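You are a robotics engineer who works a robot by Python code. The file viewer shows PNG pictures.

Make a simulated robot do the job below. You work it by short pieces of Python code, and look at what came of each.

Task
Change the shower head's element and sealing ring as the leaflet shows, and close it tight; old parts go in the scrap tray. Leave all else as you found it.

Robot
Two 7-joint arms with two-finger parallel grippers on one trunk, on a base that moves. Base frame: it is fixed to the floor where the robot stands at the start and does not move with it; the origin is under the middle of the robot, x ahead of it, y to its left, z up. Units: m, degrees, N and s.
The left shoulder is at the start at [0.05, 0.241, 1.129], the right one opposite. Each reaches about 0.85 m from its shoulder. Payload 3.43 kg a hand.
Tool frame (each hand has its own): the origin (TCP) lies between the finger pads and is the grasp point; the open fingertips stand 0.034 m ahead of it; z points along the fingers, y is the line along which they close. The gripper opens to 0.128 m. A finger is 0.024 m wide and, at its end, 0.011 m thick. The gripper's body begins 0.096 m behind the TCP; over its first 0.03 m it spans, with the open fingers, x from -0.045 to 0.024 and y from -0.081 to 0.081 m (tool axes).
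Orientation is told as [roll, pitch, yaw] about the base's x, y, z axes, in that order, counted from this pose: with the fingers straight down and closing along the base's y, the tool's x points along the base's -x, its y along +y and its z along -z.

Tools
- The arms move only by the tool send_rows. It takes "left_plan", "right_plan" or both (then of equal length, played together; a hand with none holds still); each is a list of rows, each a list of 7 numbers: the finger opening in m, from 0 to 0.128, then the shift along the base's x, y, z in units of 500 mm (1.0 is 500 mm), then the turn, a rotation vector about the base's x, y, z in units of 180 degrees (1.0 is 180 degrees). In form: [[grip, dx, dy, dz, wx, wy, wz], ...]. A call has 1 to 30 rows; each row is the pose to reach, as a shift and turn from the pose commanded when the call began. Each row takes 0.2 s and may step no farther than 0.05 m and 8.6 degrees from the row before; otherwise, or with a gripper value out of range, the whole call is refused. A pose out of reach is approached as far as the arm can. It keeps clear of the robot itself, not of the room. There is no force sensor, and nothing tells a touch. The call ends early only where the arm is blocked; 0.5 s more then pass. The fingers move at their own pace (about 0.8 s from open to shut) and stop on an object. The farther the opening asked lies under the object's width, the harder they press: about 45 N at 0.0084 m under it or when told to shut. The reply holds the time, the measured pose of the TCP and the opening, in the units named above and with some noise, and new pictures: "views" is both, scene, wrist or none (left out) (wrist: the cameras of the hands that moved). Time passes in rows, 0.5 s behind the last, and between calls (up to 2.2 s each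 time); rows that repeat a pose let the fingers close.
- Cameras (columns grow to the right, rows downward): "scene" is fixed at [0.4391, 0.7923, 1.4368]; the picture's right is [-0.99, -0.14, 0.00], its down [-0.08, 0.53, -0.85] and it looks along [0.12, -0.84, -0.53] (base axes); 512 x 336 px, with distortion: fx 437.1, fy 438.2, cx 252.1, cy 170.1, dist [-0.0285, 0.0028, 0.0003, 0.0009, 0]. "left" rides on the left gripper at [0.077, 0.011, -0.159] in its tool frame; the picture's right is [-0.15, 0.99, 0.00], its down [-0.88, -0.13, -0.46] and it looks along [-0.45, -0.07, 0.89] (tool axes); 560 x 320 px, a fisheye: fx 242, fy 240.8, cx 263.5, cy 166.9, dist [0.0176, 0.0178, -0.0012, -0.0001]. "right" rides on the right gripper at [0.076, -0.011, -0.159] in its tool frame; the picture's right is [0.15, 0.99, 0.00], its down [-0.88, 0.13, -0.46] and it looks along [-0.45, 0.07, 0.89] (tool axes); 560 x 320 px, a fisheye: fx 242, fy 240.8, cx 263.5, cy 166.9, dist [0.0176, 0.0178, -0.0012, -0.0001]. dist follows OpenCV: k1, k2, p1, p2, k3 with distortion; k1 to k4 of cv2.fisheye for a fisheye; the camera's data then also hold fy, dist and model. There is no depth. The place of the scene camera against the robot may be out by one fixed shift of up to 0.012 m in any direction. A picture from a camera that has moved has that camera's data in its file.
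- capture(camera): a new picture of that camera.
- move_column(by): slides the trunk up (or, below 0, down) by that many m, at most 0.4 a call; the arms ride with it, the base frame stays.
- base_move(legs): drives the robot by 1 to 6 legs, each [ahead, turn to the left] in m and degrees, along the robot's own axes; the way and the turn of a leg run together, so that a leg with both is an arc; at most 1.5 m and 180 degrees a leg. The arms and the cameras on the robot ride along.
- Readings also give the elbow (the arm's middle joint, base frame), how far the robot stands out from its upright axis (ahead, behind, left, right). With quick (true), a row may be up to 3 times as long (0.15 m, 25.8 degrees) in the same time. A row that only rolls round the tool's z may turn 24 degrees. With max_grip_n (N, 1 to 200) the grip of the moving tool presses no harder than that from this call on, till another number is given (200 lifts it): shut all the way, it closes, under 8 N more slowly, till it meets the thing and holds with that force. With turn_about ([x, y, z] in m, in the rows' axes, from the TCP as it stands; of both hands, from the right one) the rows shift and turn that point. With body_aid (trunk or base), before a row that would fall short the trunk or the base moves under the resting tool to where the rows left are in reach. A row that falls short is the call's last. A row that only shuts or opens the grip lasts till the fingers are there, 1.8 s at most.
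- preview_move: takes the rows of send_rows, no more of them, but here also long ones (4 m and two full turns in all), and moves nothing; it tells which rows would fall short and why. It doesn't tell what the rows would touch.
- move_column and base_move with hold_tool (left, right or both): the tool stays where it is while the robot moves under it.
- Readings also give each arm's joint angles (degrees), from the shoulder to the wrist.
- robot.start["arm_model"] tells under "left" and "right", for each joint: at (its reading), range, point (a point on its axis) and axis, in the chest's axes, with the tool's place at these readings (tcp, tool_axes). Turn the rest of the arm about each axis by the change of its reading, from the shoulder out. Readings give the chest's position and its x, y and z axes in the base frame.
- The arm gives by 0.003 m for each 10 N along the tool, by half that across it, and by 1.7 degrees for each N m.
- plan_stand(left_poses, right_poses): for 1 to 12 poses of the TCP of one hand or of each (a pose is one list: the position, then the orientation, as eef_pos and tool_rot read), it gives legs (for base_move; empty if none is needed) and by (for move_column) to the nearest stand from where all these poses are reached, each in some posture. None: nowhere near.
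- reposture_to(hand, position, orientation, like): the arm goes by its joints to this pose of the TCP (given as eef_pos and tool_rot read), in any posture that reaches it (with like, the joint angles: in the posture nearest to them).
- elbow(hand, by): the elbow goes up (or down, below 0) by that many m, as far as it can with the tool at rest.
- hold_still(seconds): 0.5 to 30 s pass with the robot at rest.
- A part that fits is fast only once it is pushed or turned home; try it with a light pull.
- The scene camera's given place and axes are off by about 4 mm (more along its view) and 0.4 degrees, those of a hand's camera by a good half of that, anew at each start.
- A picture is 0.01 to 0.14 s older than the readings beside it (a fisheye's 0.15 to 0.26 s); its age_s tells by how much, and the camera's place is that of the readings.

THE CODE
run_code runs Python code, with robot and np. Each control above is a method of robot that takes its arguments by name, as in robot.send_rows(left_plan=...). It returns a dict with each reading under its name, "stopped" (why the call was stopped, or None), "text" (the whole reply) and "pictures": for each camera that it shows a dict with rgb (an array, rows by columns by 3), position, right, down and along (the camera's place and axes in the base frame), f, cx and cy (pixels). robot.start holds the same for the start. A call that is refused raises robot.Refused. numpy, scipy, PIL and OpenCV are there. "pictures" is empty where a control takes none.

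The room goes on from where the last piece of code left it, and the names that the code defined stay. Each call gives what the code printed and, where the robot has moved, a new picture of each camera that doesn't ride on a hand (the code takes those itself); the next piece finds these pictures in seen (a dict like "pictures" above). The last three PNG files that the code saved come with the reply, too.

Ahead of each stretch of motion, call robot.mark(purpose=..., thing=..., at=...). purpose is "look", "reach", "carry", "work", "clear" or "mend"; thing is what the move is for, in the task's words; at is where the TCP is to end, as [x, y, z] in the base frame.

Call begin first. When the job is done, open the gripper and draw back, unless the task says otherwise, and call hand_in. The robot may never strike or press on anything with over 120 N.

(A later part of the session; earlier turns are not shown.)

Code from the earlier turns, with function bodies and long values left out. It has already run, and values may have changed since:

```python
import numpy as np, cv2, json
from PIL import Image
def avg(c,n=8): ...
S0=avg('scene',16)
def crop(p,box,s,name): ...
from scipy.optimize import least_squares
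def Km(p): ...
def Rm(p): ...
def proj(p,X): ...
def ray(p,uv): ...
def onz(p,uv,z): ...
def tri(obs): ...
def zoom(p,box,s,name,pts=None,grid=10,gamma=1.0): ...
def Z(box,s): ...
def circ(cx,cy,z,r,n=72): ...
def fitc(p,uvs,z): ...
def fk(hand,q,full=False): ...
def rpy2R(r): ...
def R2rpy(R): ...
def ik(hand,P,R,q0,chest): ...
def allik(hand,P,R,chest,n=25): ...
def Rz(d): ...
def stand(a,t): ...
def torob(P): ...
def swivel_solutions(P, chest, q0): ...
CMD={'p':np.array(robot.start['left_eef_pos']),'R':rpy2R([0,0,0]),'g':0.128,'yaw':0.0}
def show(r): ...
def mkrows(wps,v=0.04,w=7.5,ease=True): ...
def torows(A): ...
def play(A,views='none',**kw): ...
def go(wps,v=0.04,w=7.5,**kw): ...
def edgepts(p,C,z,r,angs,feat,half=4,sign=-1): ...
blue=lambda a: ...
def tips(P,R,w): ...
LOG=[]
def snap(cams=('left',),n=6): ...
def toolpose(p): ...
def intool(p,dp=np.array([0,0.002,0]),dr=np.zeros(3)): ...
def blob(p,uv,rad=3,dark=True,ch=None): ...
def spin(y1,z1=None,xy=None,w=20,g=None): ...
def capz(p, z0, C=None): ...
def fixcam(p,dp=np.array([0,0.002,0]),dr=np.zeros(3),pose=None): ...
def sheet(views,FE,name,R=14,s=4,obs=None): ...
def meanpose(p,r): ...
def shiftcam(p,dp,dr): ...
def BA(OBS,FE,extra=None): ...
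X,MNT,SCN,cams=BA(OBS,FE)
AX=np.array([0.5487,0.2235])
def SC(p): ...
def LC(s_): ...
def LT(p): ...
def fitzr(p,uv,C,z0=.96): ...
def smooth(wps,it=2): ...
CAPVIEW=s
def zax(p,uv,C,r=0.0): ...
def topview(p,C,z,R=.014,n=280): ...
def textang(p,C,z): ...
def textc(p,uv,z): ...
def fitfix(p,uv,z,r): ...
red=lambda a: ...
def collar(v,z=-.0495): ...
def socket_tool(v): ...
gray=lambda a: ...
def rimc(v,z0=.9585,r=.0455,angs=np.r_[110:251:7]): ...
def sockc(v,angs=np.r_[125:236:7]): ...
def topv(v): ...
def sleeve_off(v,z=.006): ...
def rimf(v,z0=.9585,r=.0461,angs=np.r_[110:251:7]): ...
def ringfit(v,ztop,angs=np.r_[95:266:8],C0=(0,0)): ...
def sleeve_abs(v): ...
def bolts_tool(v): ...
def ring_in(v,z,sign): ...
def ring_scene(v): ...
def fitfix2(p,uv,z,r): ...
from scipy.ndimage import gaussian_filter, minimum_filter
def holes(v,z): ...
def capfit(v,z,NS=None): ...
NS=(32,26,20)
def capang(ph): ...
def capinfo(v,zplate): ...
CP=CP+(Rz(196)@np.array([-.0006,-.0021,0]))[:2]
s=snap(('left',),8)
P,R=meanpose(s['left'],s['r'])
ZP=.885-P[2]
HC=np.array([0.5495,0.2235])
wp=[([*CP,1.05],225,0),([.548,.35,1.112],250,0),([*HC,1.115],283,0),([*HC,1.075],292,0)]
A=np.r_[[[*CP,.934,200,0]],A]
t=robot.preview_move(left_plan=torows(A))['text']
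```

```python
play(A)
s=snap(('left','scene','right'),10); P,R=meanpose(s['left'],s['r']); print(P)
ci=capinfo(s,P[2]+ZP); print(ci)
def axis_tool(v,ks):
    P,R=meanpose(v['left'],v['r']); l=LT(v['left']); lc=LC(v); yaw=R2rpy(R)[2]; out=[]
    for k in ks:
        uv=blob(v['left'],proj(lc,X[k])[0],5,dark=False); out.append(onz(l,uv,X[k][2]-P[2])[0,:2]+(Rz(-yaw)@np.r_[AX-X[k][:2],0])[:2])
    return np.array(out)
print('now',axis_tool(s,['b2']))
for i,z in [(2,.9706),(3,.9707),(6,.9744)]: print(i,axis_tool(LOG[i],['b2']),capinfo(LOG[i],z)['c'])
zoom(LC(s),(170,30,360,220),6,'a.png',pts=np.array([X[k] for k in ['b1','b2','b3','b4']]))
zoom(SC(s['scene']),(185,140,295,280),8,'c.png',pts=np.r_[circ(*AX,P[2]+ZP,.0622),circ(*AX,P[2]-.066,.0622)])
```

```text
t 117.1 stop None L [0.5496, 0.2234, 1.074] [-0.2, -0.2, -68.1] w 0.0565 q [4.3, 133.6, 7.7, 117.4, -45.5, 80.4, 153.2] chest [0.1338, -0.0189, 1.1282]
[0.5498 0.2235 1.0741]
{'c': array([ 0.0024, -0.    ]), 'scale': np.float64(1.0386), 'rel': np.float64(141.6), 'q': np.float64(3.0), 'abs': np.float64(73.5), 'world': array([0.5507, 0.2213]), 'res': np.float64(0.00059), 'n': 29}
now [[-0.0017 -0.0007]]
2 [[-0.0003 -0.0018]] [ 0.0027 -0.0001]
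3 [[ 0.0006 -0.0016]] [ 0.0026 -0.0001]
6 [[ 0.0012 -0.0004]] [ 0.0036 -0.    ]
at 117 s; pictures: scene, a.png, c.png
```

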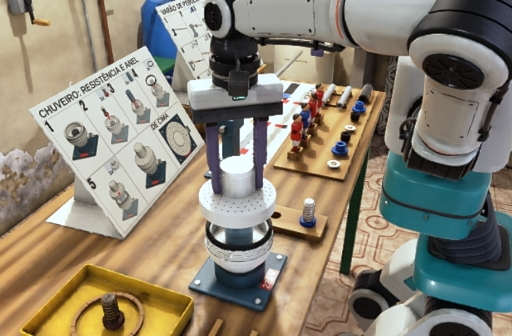

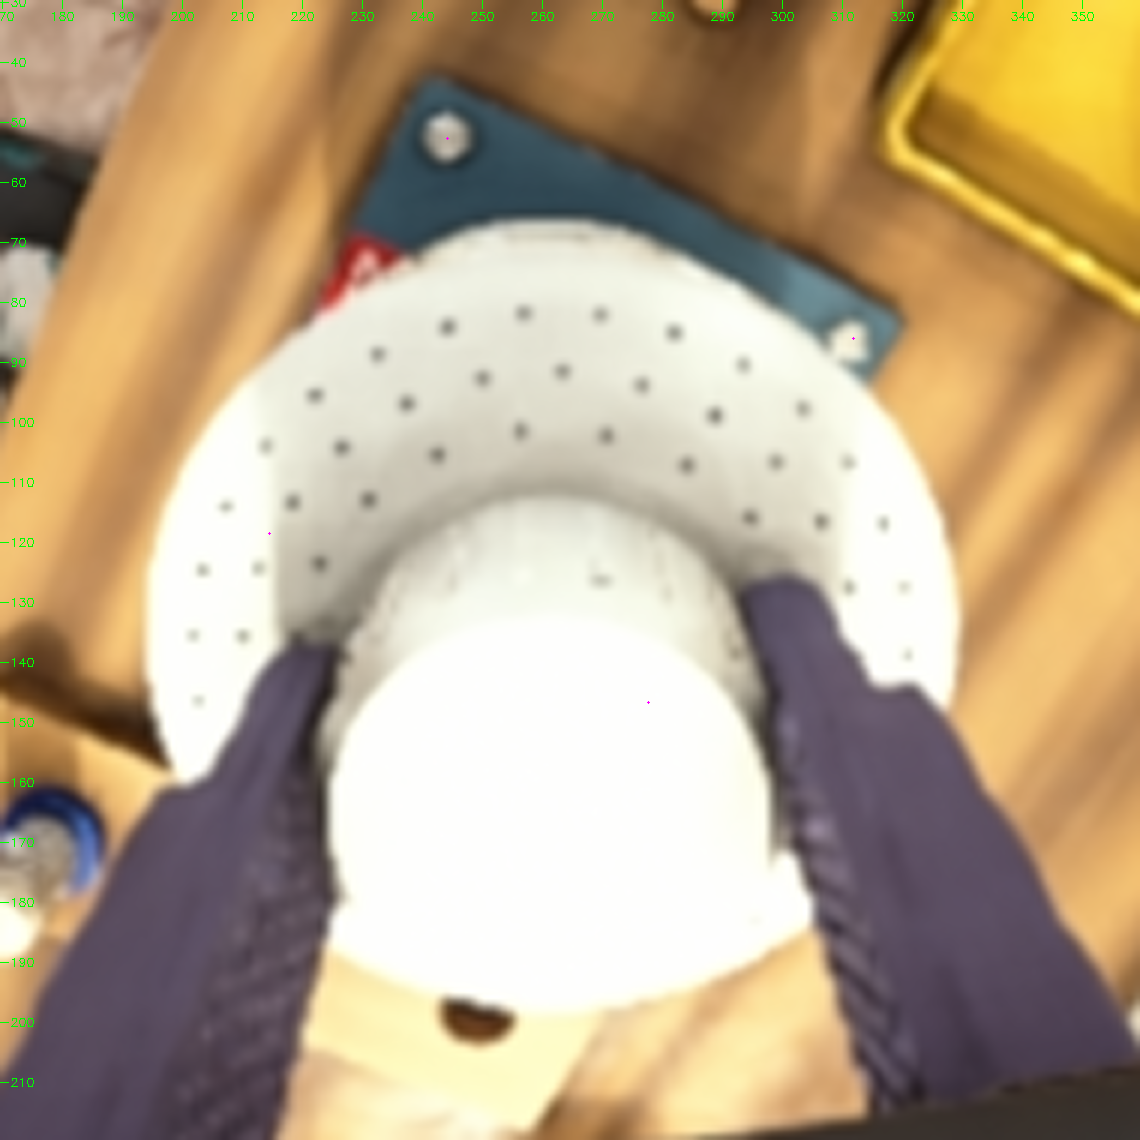

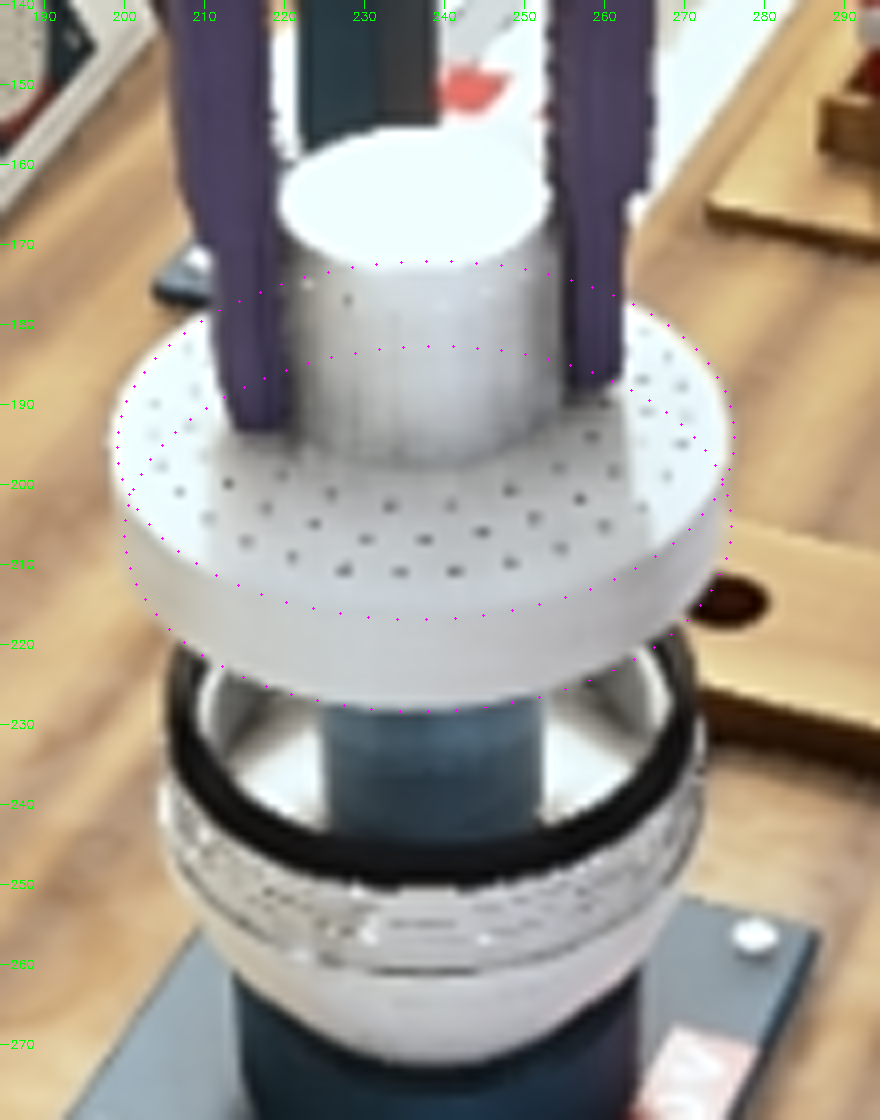

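```python
HC=HC+[-.0008,.0012]
go([([*HC,1.066],292,0),([*HC,1.036],292,0)],v=.009)
s=snap(('left','scene'),10); P,R=meanpose(s['left'],s['r']); print(P)
ci=capinfo(s,P[2]+ZP); print(ci); print(axis_tool(s,['b2'])[0]-ci['c']-[-.0025,-.0012])
def cap_scene(v,z):
    sc=SC(v['scene']); uv=edgepts(sc,AX,z,.0622,np.r_[-50:16:5,185:241:5],lambda a:a[...,2],3,-1); return fitfix2(sc,uv,z,.0622)
print('now',cap_scene(s,P[2]+ZP),'ref',cap_scene(LOG[6],.9744),cap_scene(LOG[2],.9706),cap_scene({'scene':S0},.967))
zoom(SC(s['scene']),(185,160,295,280),9,'c.png',pts=np.r_[circ(*AX,P[2]+ZP,.0622),circ(*AX,P[2]-.066,.0622)])
```

```text
t 119.0 stop None L [0.547, 0.2246, 1.0349] [-0.2, -0.1, -68.2] w 0.0565 q [2.8, 132.2, 4.5, 121.9, -49.4, 74.6, 155.0] chest [0.1338, -0.019, 1.1282]
[0.5476 0.2243 1.0356]
{'c': array([0.0024, 0.    ]), 'scale': np.float64(1.039), 'rel': np.float64(141.6), 'q': np.float64(3.0), 'abs': np.float64(73.4), 'world': array([0.5485, 0.2221]), 'res': np.float64(0.00029), 'n': 27}
[-0.0002  0.0022]
now (array([0.5486, 0.2212]), np.float64(0.0023)) ref (array([0.5483, 0.223 ]), np.float64(0.0024)) (array([0.5487, 0.2237]), np.float64(0.0014)) (array([0.5492, 0.2224]), np.float64(0.0016))
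at 119 s; pictures: scene, c.png
```

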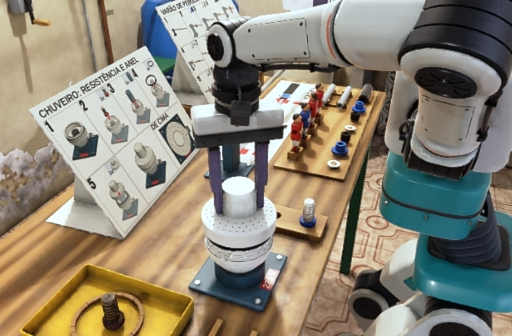

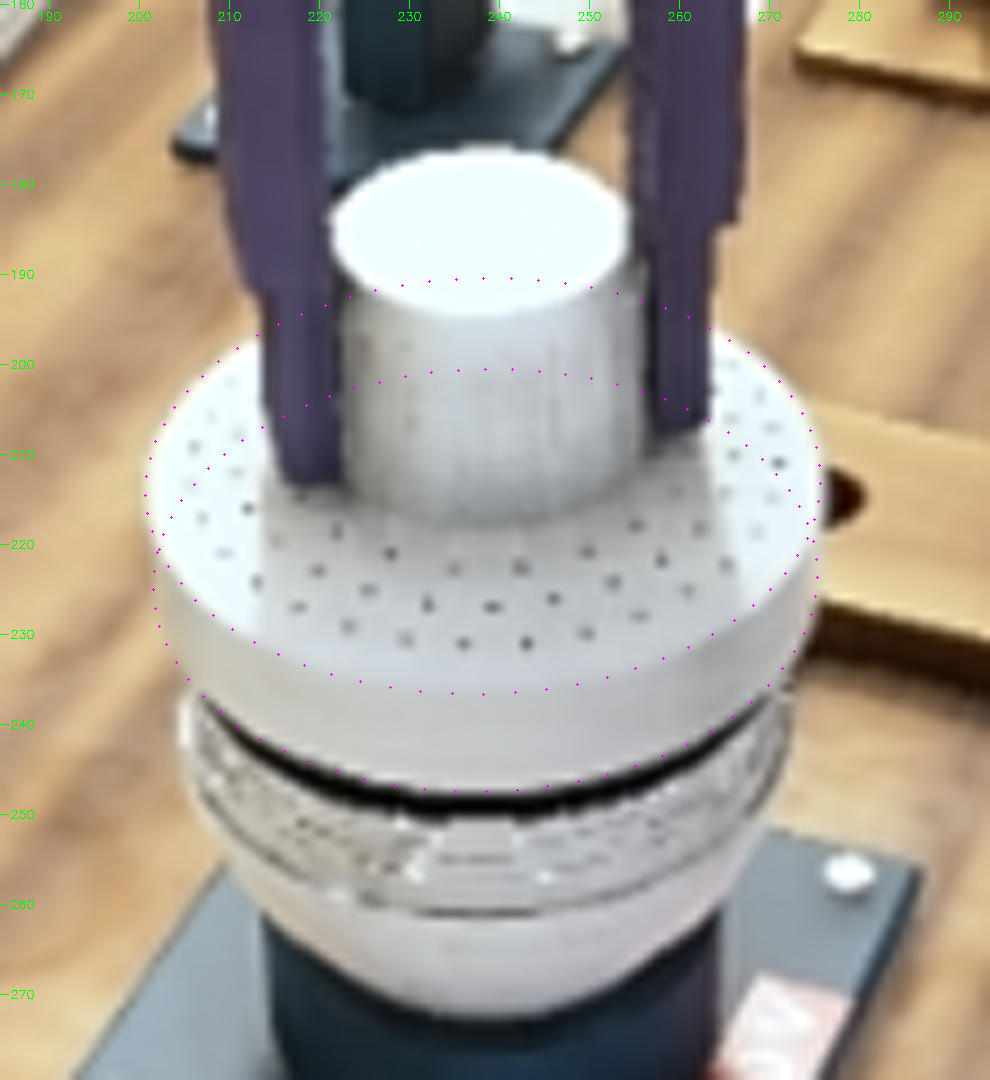

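```python
HC=HC+[.0008,.0002]
robot.mark(purpose='work',thing='screw the cap on tight',at=[*AX,1.0095])
play([[*HC,z,292,0] for z in [1.033,1.029,1.025,1.021,1.018,1.0155]])
s=snap(('left','scene'),10); P,R=meanpose(s['left'],s['r']); print(P,'capz',capz(s['scene'],1.028))
ci=capinfo(s,P[2]+ZP); print(ci); print(axis_tool(s,['b2'])[0]-ci['c']-[-.0025,-.0012])
zoom(SC(s['scene']),(185,160,295,280),9,'c.png')
```

```text
t 120.2 stop None L [0.5485, 0.2249, 1.0187] [-0.3, -0.2, -68.1] w 0.0564 q [1.2, 131.5, 3.2, 123.0, -51.3, 72.0, 155.5] chest [0.1332, -0.0204, 1.1279]
[0.5483 0.2248 1.0195] capz 1.0281917101891016
{'c': array([0.0023, 0.0002]), 'scale': np.float64(1.0382), 'rel': np.float64(140.8), 'q': np.float64(2.99), 'abs': np.float64(72.7), 'world': array([0.5494, 0.2228]), 'res': np.float64(0.00035), 'n': 28}
[0.0004 0.002 ]
at 120 s; pictures: scene, c.png
```

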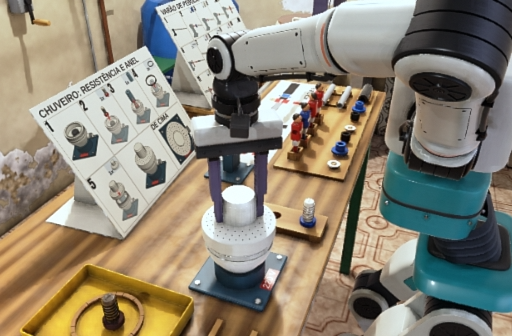

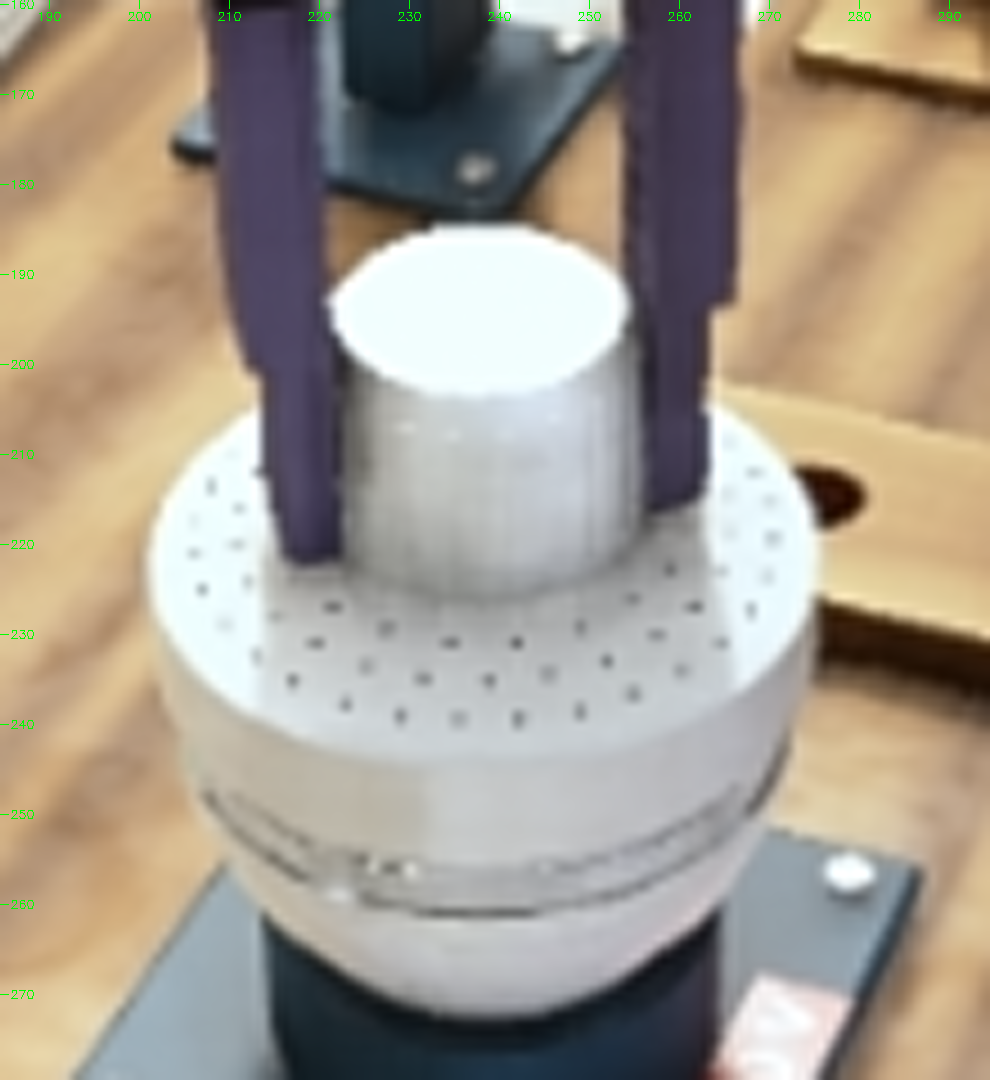

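```python
HC=np.array([0.5493,0.2238])
play(spin(-36,1.0132,HC,w=19))
s=snap(('left','scene'),10); P,R=meanpose(s['left'],s['r']); print(P,'capz',capz(s['scene'],1.025))
print(capinfo(s,P[2]+ZP))
zoom(SC(s['scene']),(185,160,295,280),9,'c.png')
```

```text
t 124.6 stop None L [0.5477, 0.2232, 1.016] [-0.1, -0.1, -35.9] w 0.0564 q [-20.7, 104.5, 39.6, 123.6, -68.3, 96.9, -157.1] chest [0.1314, -0.0191, 1.1292]
[0.5479 0.2243 1.0161] capz 1.0242908087272453
{'c': array([0.0023, 0.0001]), 'scale': np.float64(1.0385), 'rel': np.float64(140.6), 'q': np.float64(3.0), 'abs': np.float64(104.7), 'world': array([0.5498, 0.223 ]), 'res': np.float64(0.00028), 'n': 28}
at 125 s; pictures: scene, c.png
```

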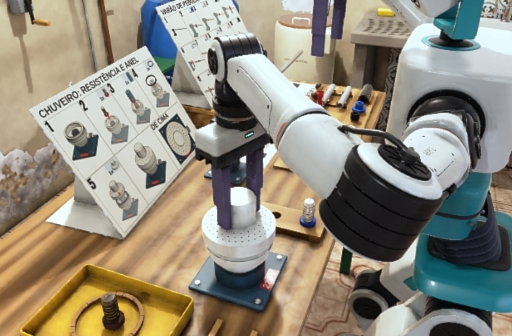

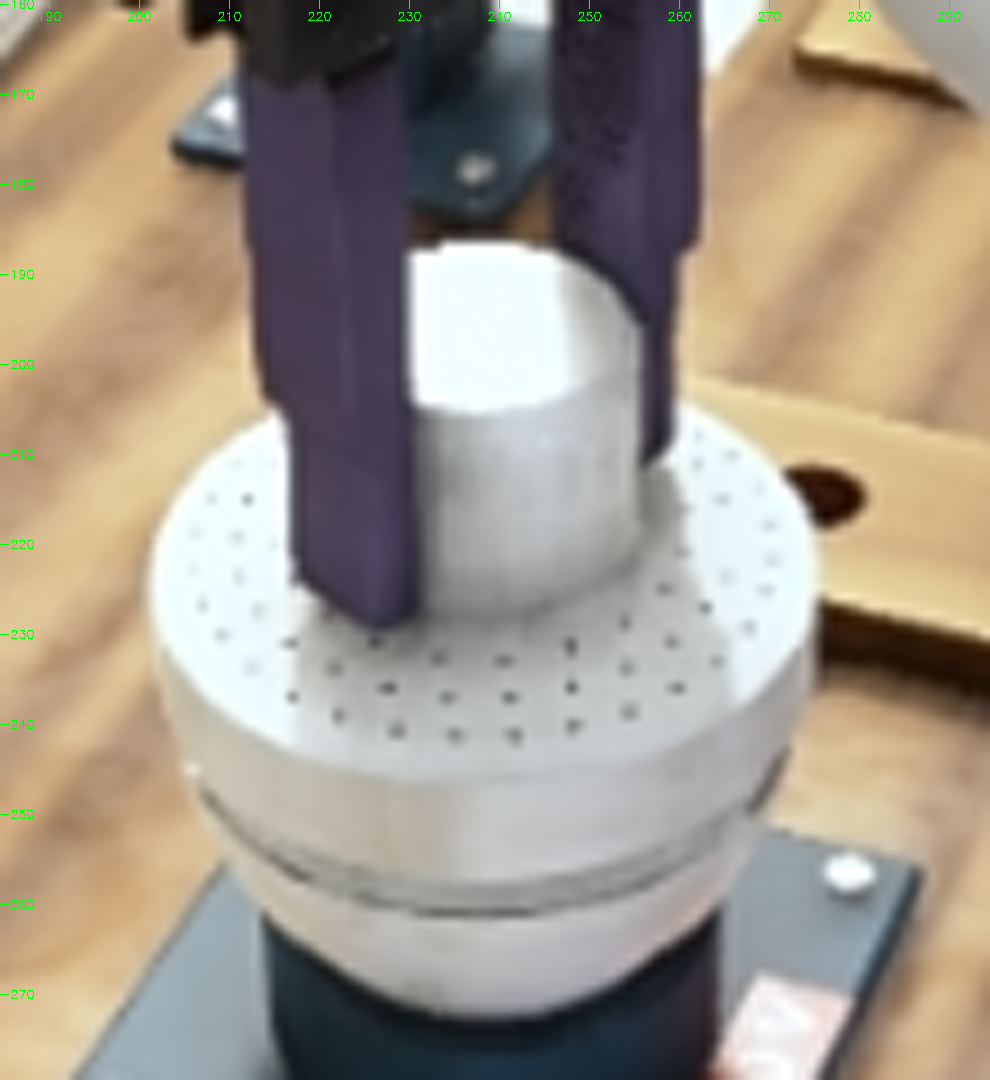

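```python
play([[*HC,1.016,-36,0.0],[*HC,1.016,-36,0.078]])
play(spin(270,1.0148,w=23))
s=snap(('left','scene'),6); P,R=meanpose(s['left'],s['r']); print(P,'capz',capz(s['scene'],1.025)); print(capinfo(s,.971))
play(np.r_[[[*HC,1.0148,270,0.0]],spin(-20,1.0148-.0032-.001,w=19,g=0.0)])
s=snap(('left','scene'),10); P,R=meanpose(s['left'],s['r']); print(P,'capz',capz(s['scene'],1.021))
print(capinfo(s,.968))
zoom(SC(s['scene']),(185,160,295,280),9,'c.png')
```

```text
t 125.5 stop None L [0.5487, 0.2231, 1.016] [0.0, 0.1, -36.0] w 0.0782 q [-20.9, 105.2, 39.5, 123.4, -68.2, 96.7, -157.1] chest [0.1326, -0.0198, 1.1283]
t 129.1 stop None L [0.5472, 0.2253, 1.0147] [0.2, -0.1, -89.6] w 0.0782 q [0.5, 126.6, 6.2, 123.8, -55.5, 75.1, 138.0] chest [0.1326, -0.0197, 1.1287]
[0.5479 0.2248 1.0147] capz 1.0243102885484032
{'c': array([0.0025, 0.    ]), 'scale': np.float64(1.0474), 'rel': np.float64(15.2), 'q': np.float64(3.0), 'abs': np.float64(105.6), 'world': array([0.5479, 0.2223]), 'res': np.float64(0.00034), 'n': 28}
t 133.9 stop None L [0.5475, 0.2243, 1.0114] [0.2, -0.1, -20.0] w 0.0555 q [-19.5, 105.3, 37.6, 124.1, -68.6, 95.8, -141.1] chest [0.1328, -0.0201, 1.1272]
[0.547  0.2244 1.0112] capz 1.0215988756608267
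{'c': array([ 0.0021, -0.0002]), 'scale': np.float64(1.0438), 'rel': np.float64(14.6), 'q': np.float64(3.0), 'abs': np.float64(174.6), 'world': array([0.5489, 0.2235]), 'res': np.float64(0.0003), 'n': 28}
at 134 s; pictures: scene, c.png
```

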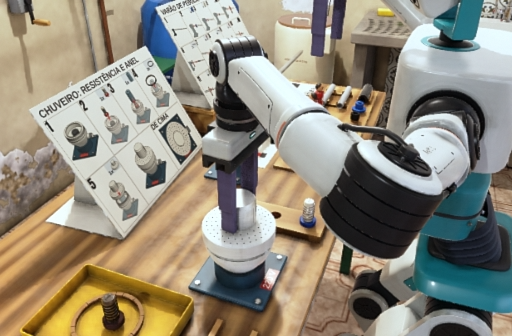

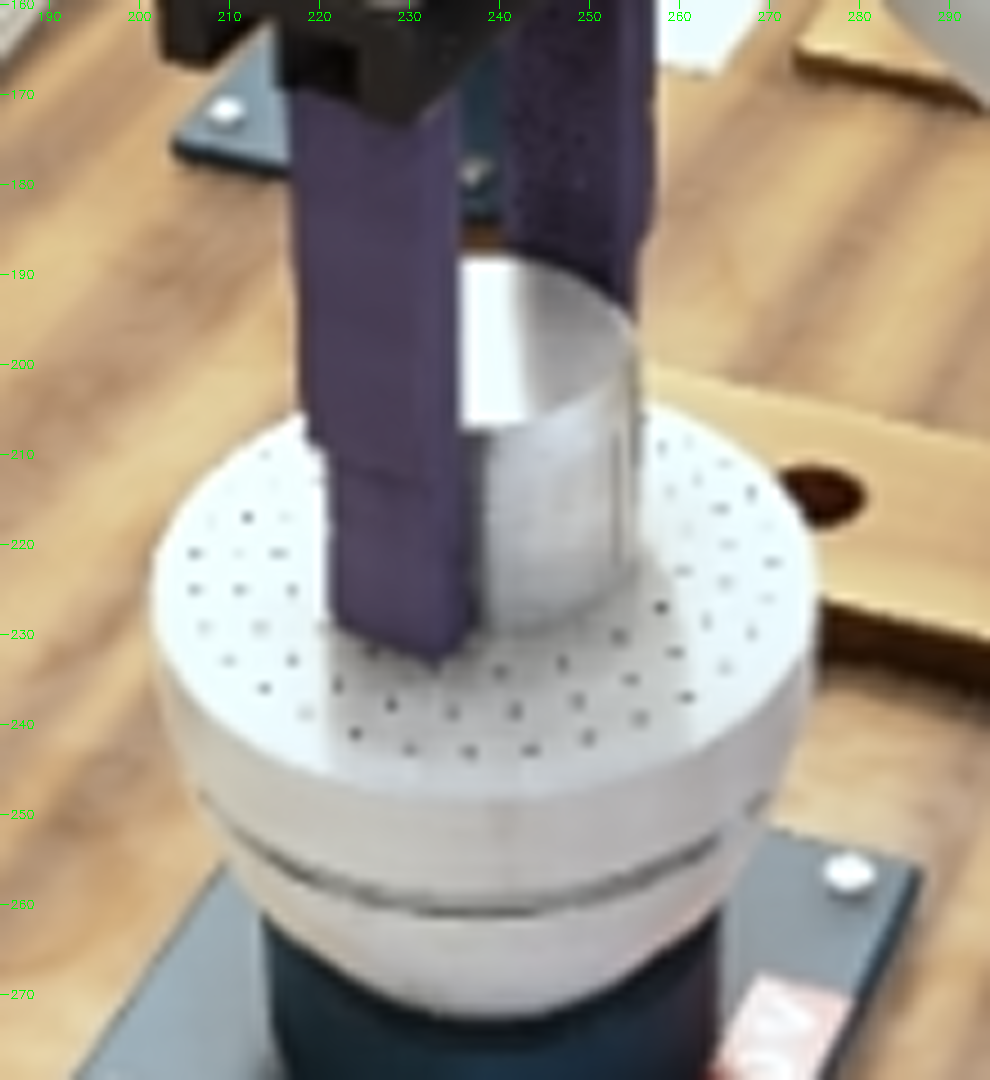

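```python
play([[*HC,1.0113,-20,0.0],[*HC,1.0113,-20,0.078]])
play(spin(170,1.0105,w=23))
s=snap(('left','scene'),6); P,R=meanpose(s['left'],s['r']); print(P,'capz',capz(s['scene'],1.021)); print(capinfo(s,.968))
A=[[*HC,1.0105,170,0.0]]; y=170
for d_ in [5,12,16,16,14,11,8,6,5,4,4,3,3]:
    y-=d_; A.append([*HC,1.0105-(170-y)/360*.004-.0004,y,0.0])
play(A); print(y)
s=snap(('left','scene'),10); P,R=meanpose(s['left'],s['r']); print(P,R2rpy(R),'capz',capz(s['scene'],1.021))
print(capinfo(s,.967))
zoom(SC(s['scene']),(185,160,295,280),9,'c.png')
```

```text
t 134.7 stop None L [0.5474, 0.222, 1.0105] [0.1, -0.3, -20.1] w 0.0787 q [-19.5, 105.3, 37.5, 123.9, -68.6, 95.8, -141.3] chest [0.1332, -0.02, 1.1271]
t 137.4 stop None L [0.5495, 0.2235, 1.0089] [0.1, 0.0, 170.3] w 0.0787 q [-6.9, 113.0, 19.9, 123.7, -64.2, 87.1, 45.1] chest [0.1336, -0.0195, 1.1278]
[0.5493 0.2238 1.0097] capz 1.0197000611905591
{'c': array([0.0015, 0.0012]), 'scale': np.float64(1.0409), 'rel': np.float64(4.4), 'q': np.float64(3.0), 'abs': np.float64(174.7), 'world': array([0.5476, 0.2229]), 'res': np.float64(0.00033), 'n': 29}
t 141.0 stop None L [0.5486, 0.2237, 1.0097] [0.0, -0.1, 65.8] w 0.057 q [-14.1, 107.6, 30.1, 124.0, -67.4, 92.6, -56.6] chest [0.1331, -0.0192, 1.1287]
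63
[0.5481 0.224  1.0095] [-0.0301 -0.0307 65.8365] capz 1.0201212187258182
{'c': array([ 0.0015, -0.0001]), 'scale': np.float64(1.0436), 'rel': np.float64(4.9), 'q': np.float64(2.99), 'abs': np.float64(70.7), 'world': array([0.5488, 0.2254]), 'res': np.float64(0.00029), 'n': 29}
at 141 s; pictures: scene, c.png
```

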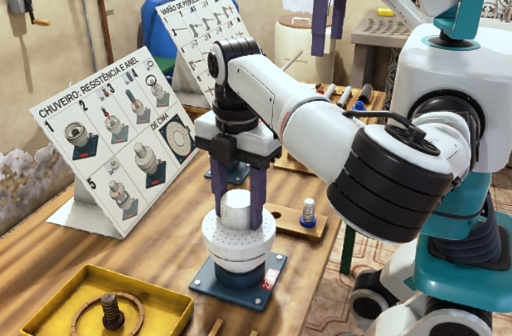

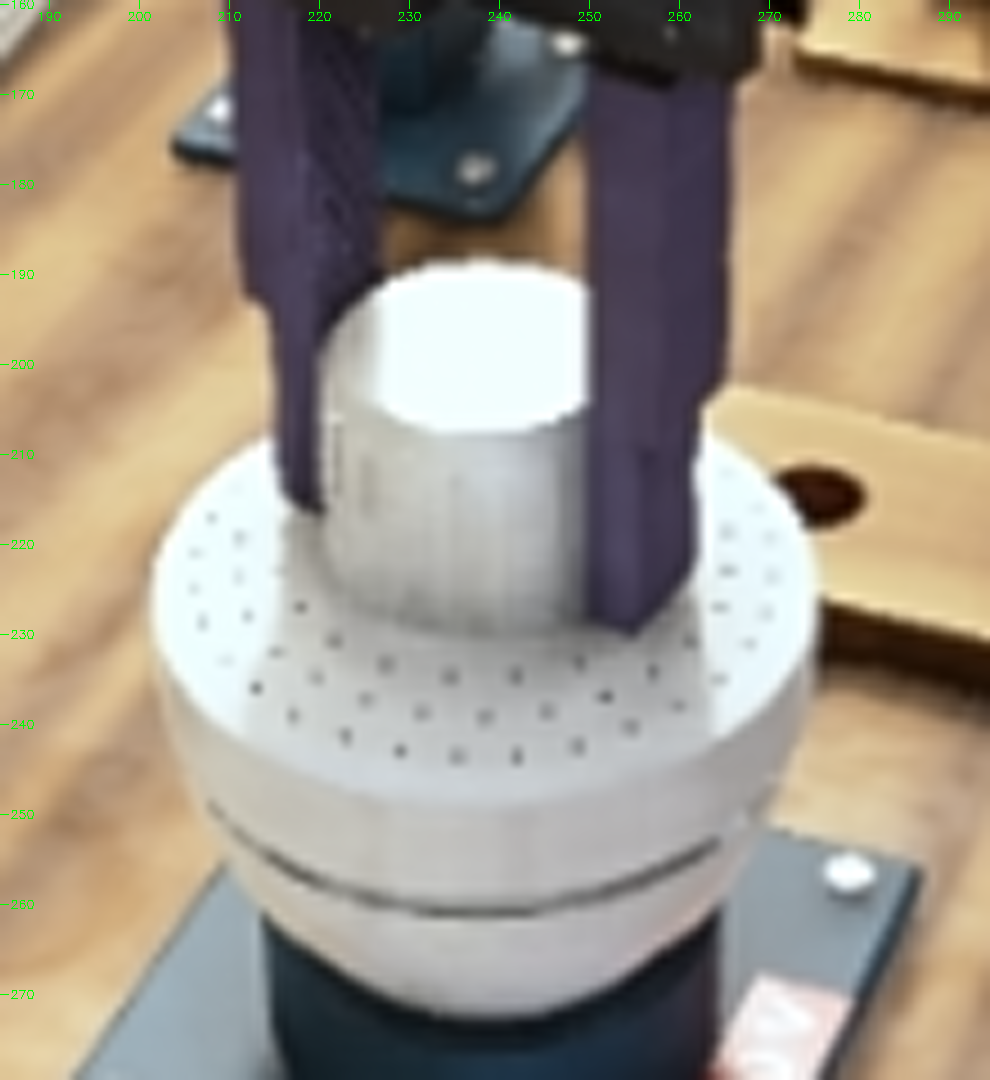

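```python
z=CMD['p'][2]
play([[*HC,z,y_,0.0] for y_ in [61,59,57]])
s=snap(('left','scene'),10); P,R=meanpose(s['left'],s['r']); print(P,R2rpy(R),'capz',capz(s['scene'],1.021))
print(capinfo(s,.967))
```

```text
t 141.8 stop None L [0.5486, 0.2238, 1.0095] [0.1, 0.0, 59.7] w 0.0558 q [-14.4, 107.4, 30.5, 123.9, -67.5, 92.9, -62.7] chest [0.1333, -0.0189, 1.1287]
[0.5483 0.2247 1.0102] [ 0.0123 -0.0491 59.6658] capz 1.019616834043267
{'c': array([ 0.0006, -0.0001]), 'scale': np.float64(1.0452), 'rel': np.float64(10.6), 'q': np.float64(3.0), 'abs': np.float64(70.3), 'world': array([0.5487, 0.2251]), 'res': np.float64(0.0003), 'n': 28}
at 142 s; pictures: scene
```

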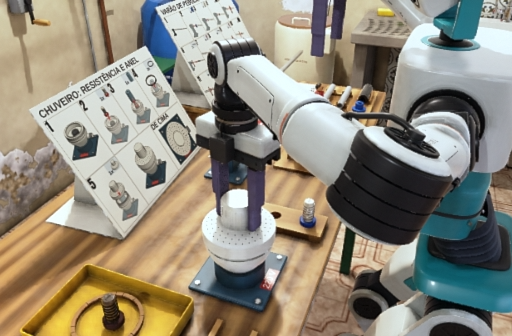

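```python
robot.mark(purpose='clear',thing='shower head cap',at=[.47,.27,1.13])
play([[*HC,1.0098,59.5,0.0],[*HC,1.0098,59.5,0.10]])
s=snap(('left',),6); print(capinfo(s,.967))
A=mkrows(smooth([([*HC,1.11],59.5,.10),([.48,.265,1.135],59.5,.10)]),v=.04)
t=robot.preview_move(left_plan=torows(A))['text']; print(t)
if t.startswith('every'): play(A)
s=snap(('left','scene','right'),12)
print('capz',capz(s['scene'],1.021),capz(S0,1.021))
zoom(s['scene'],(0,0,512,336),3,'c.png',grid=0)
dif=np.abs(s['scene']['rgb']-S0['rgb']).mean(2)
Image.fromarray((dif*4).clip(0,255).astype(np.uint8)).resize((1536,1008)).save('a.png')
zoom(s['left'],(0,0,560,320),3,'b.png',grid=0)
```

```text
t 142.8 stop None L [0.5474, 0.2224, 1.0089] [-0.1, 0.0, 59.3] w 0.0999 q [-14.3, 107.4, 30.4, 124.1, -67.5, 92.8, -62.9] chest [0.1335, -0.0189, 1.1287]
{'c': array([ 0.001 , -0.0002]), 'scale': np.float64(1.0425), 'rel': np.float64(12.9), 'q': np.float64(3.0), 'abs': np.float64(72.3), 'world': array([0.5488, 0.2237]), 'res': np.float64(0.00031), 'n': 26}
every row is in reach
t 144.7 stop None L [0.479, 0.267, 1.1352] [-0.2, 0.0, 59.4] w 0.0999 q [16.5, 107.3, 26.2, 119.8, -50.5, 115.3, -63.6] chest [0.1338, -0.0191, 1.1298]
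capz 1.020208349476456 1.0202093396798113
at 145 s; pictures: scene, c.png, a.png, b.png
```

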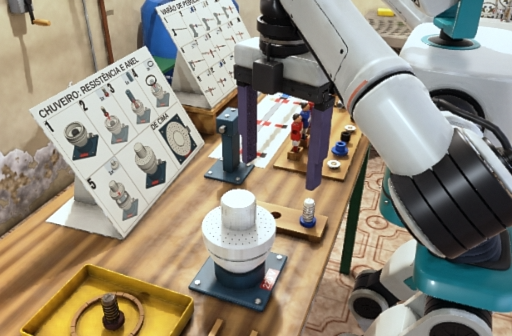

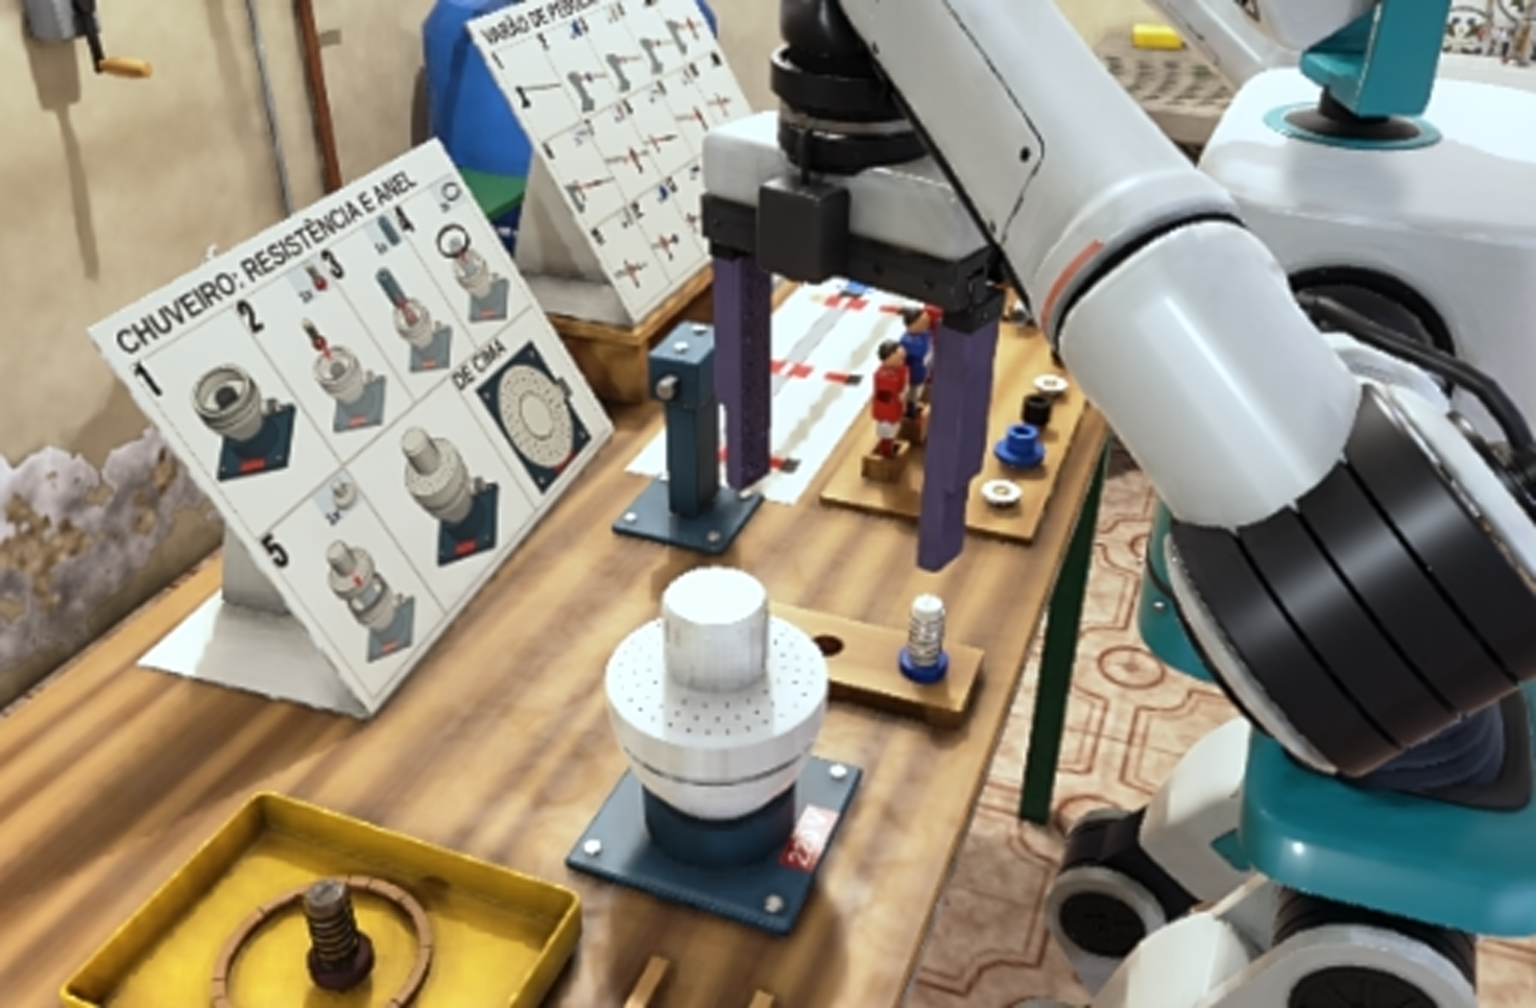

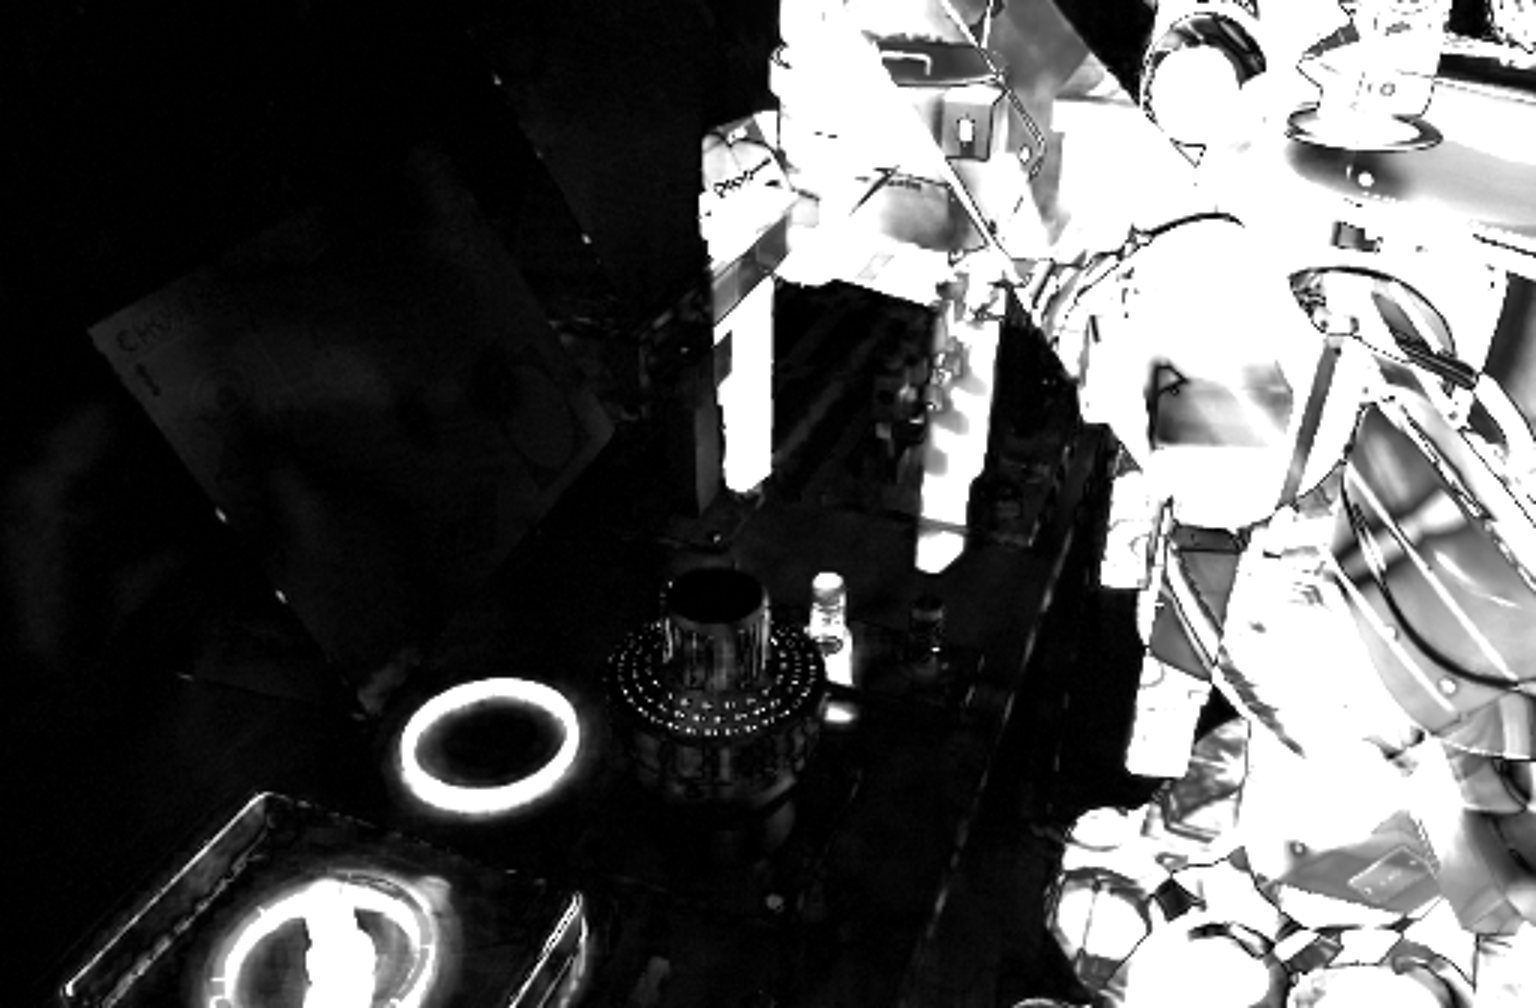

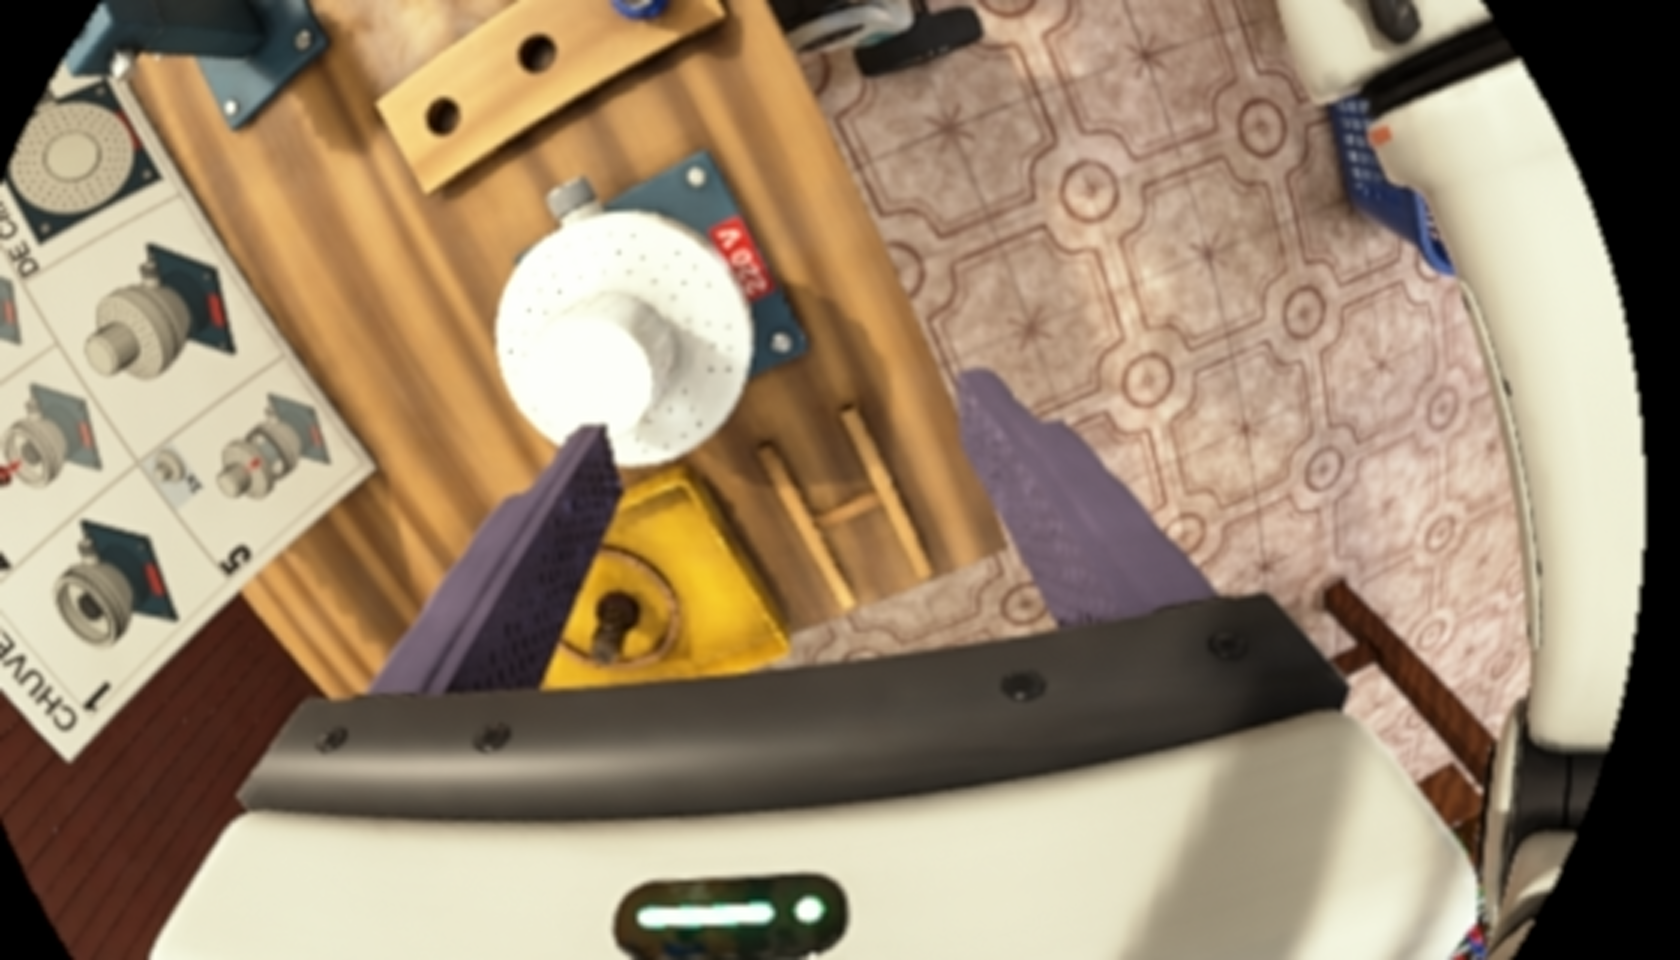

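Request:
hand_in()

```text
Handed in.
```

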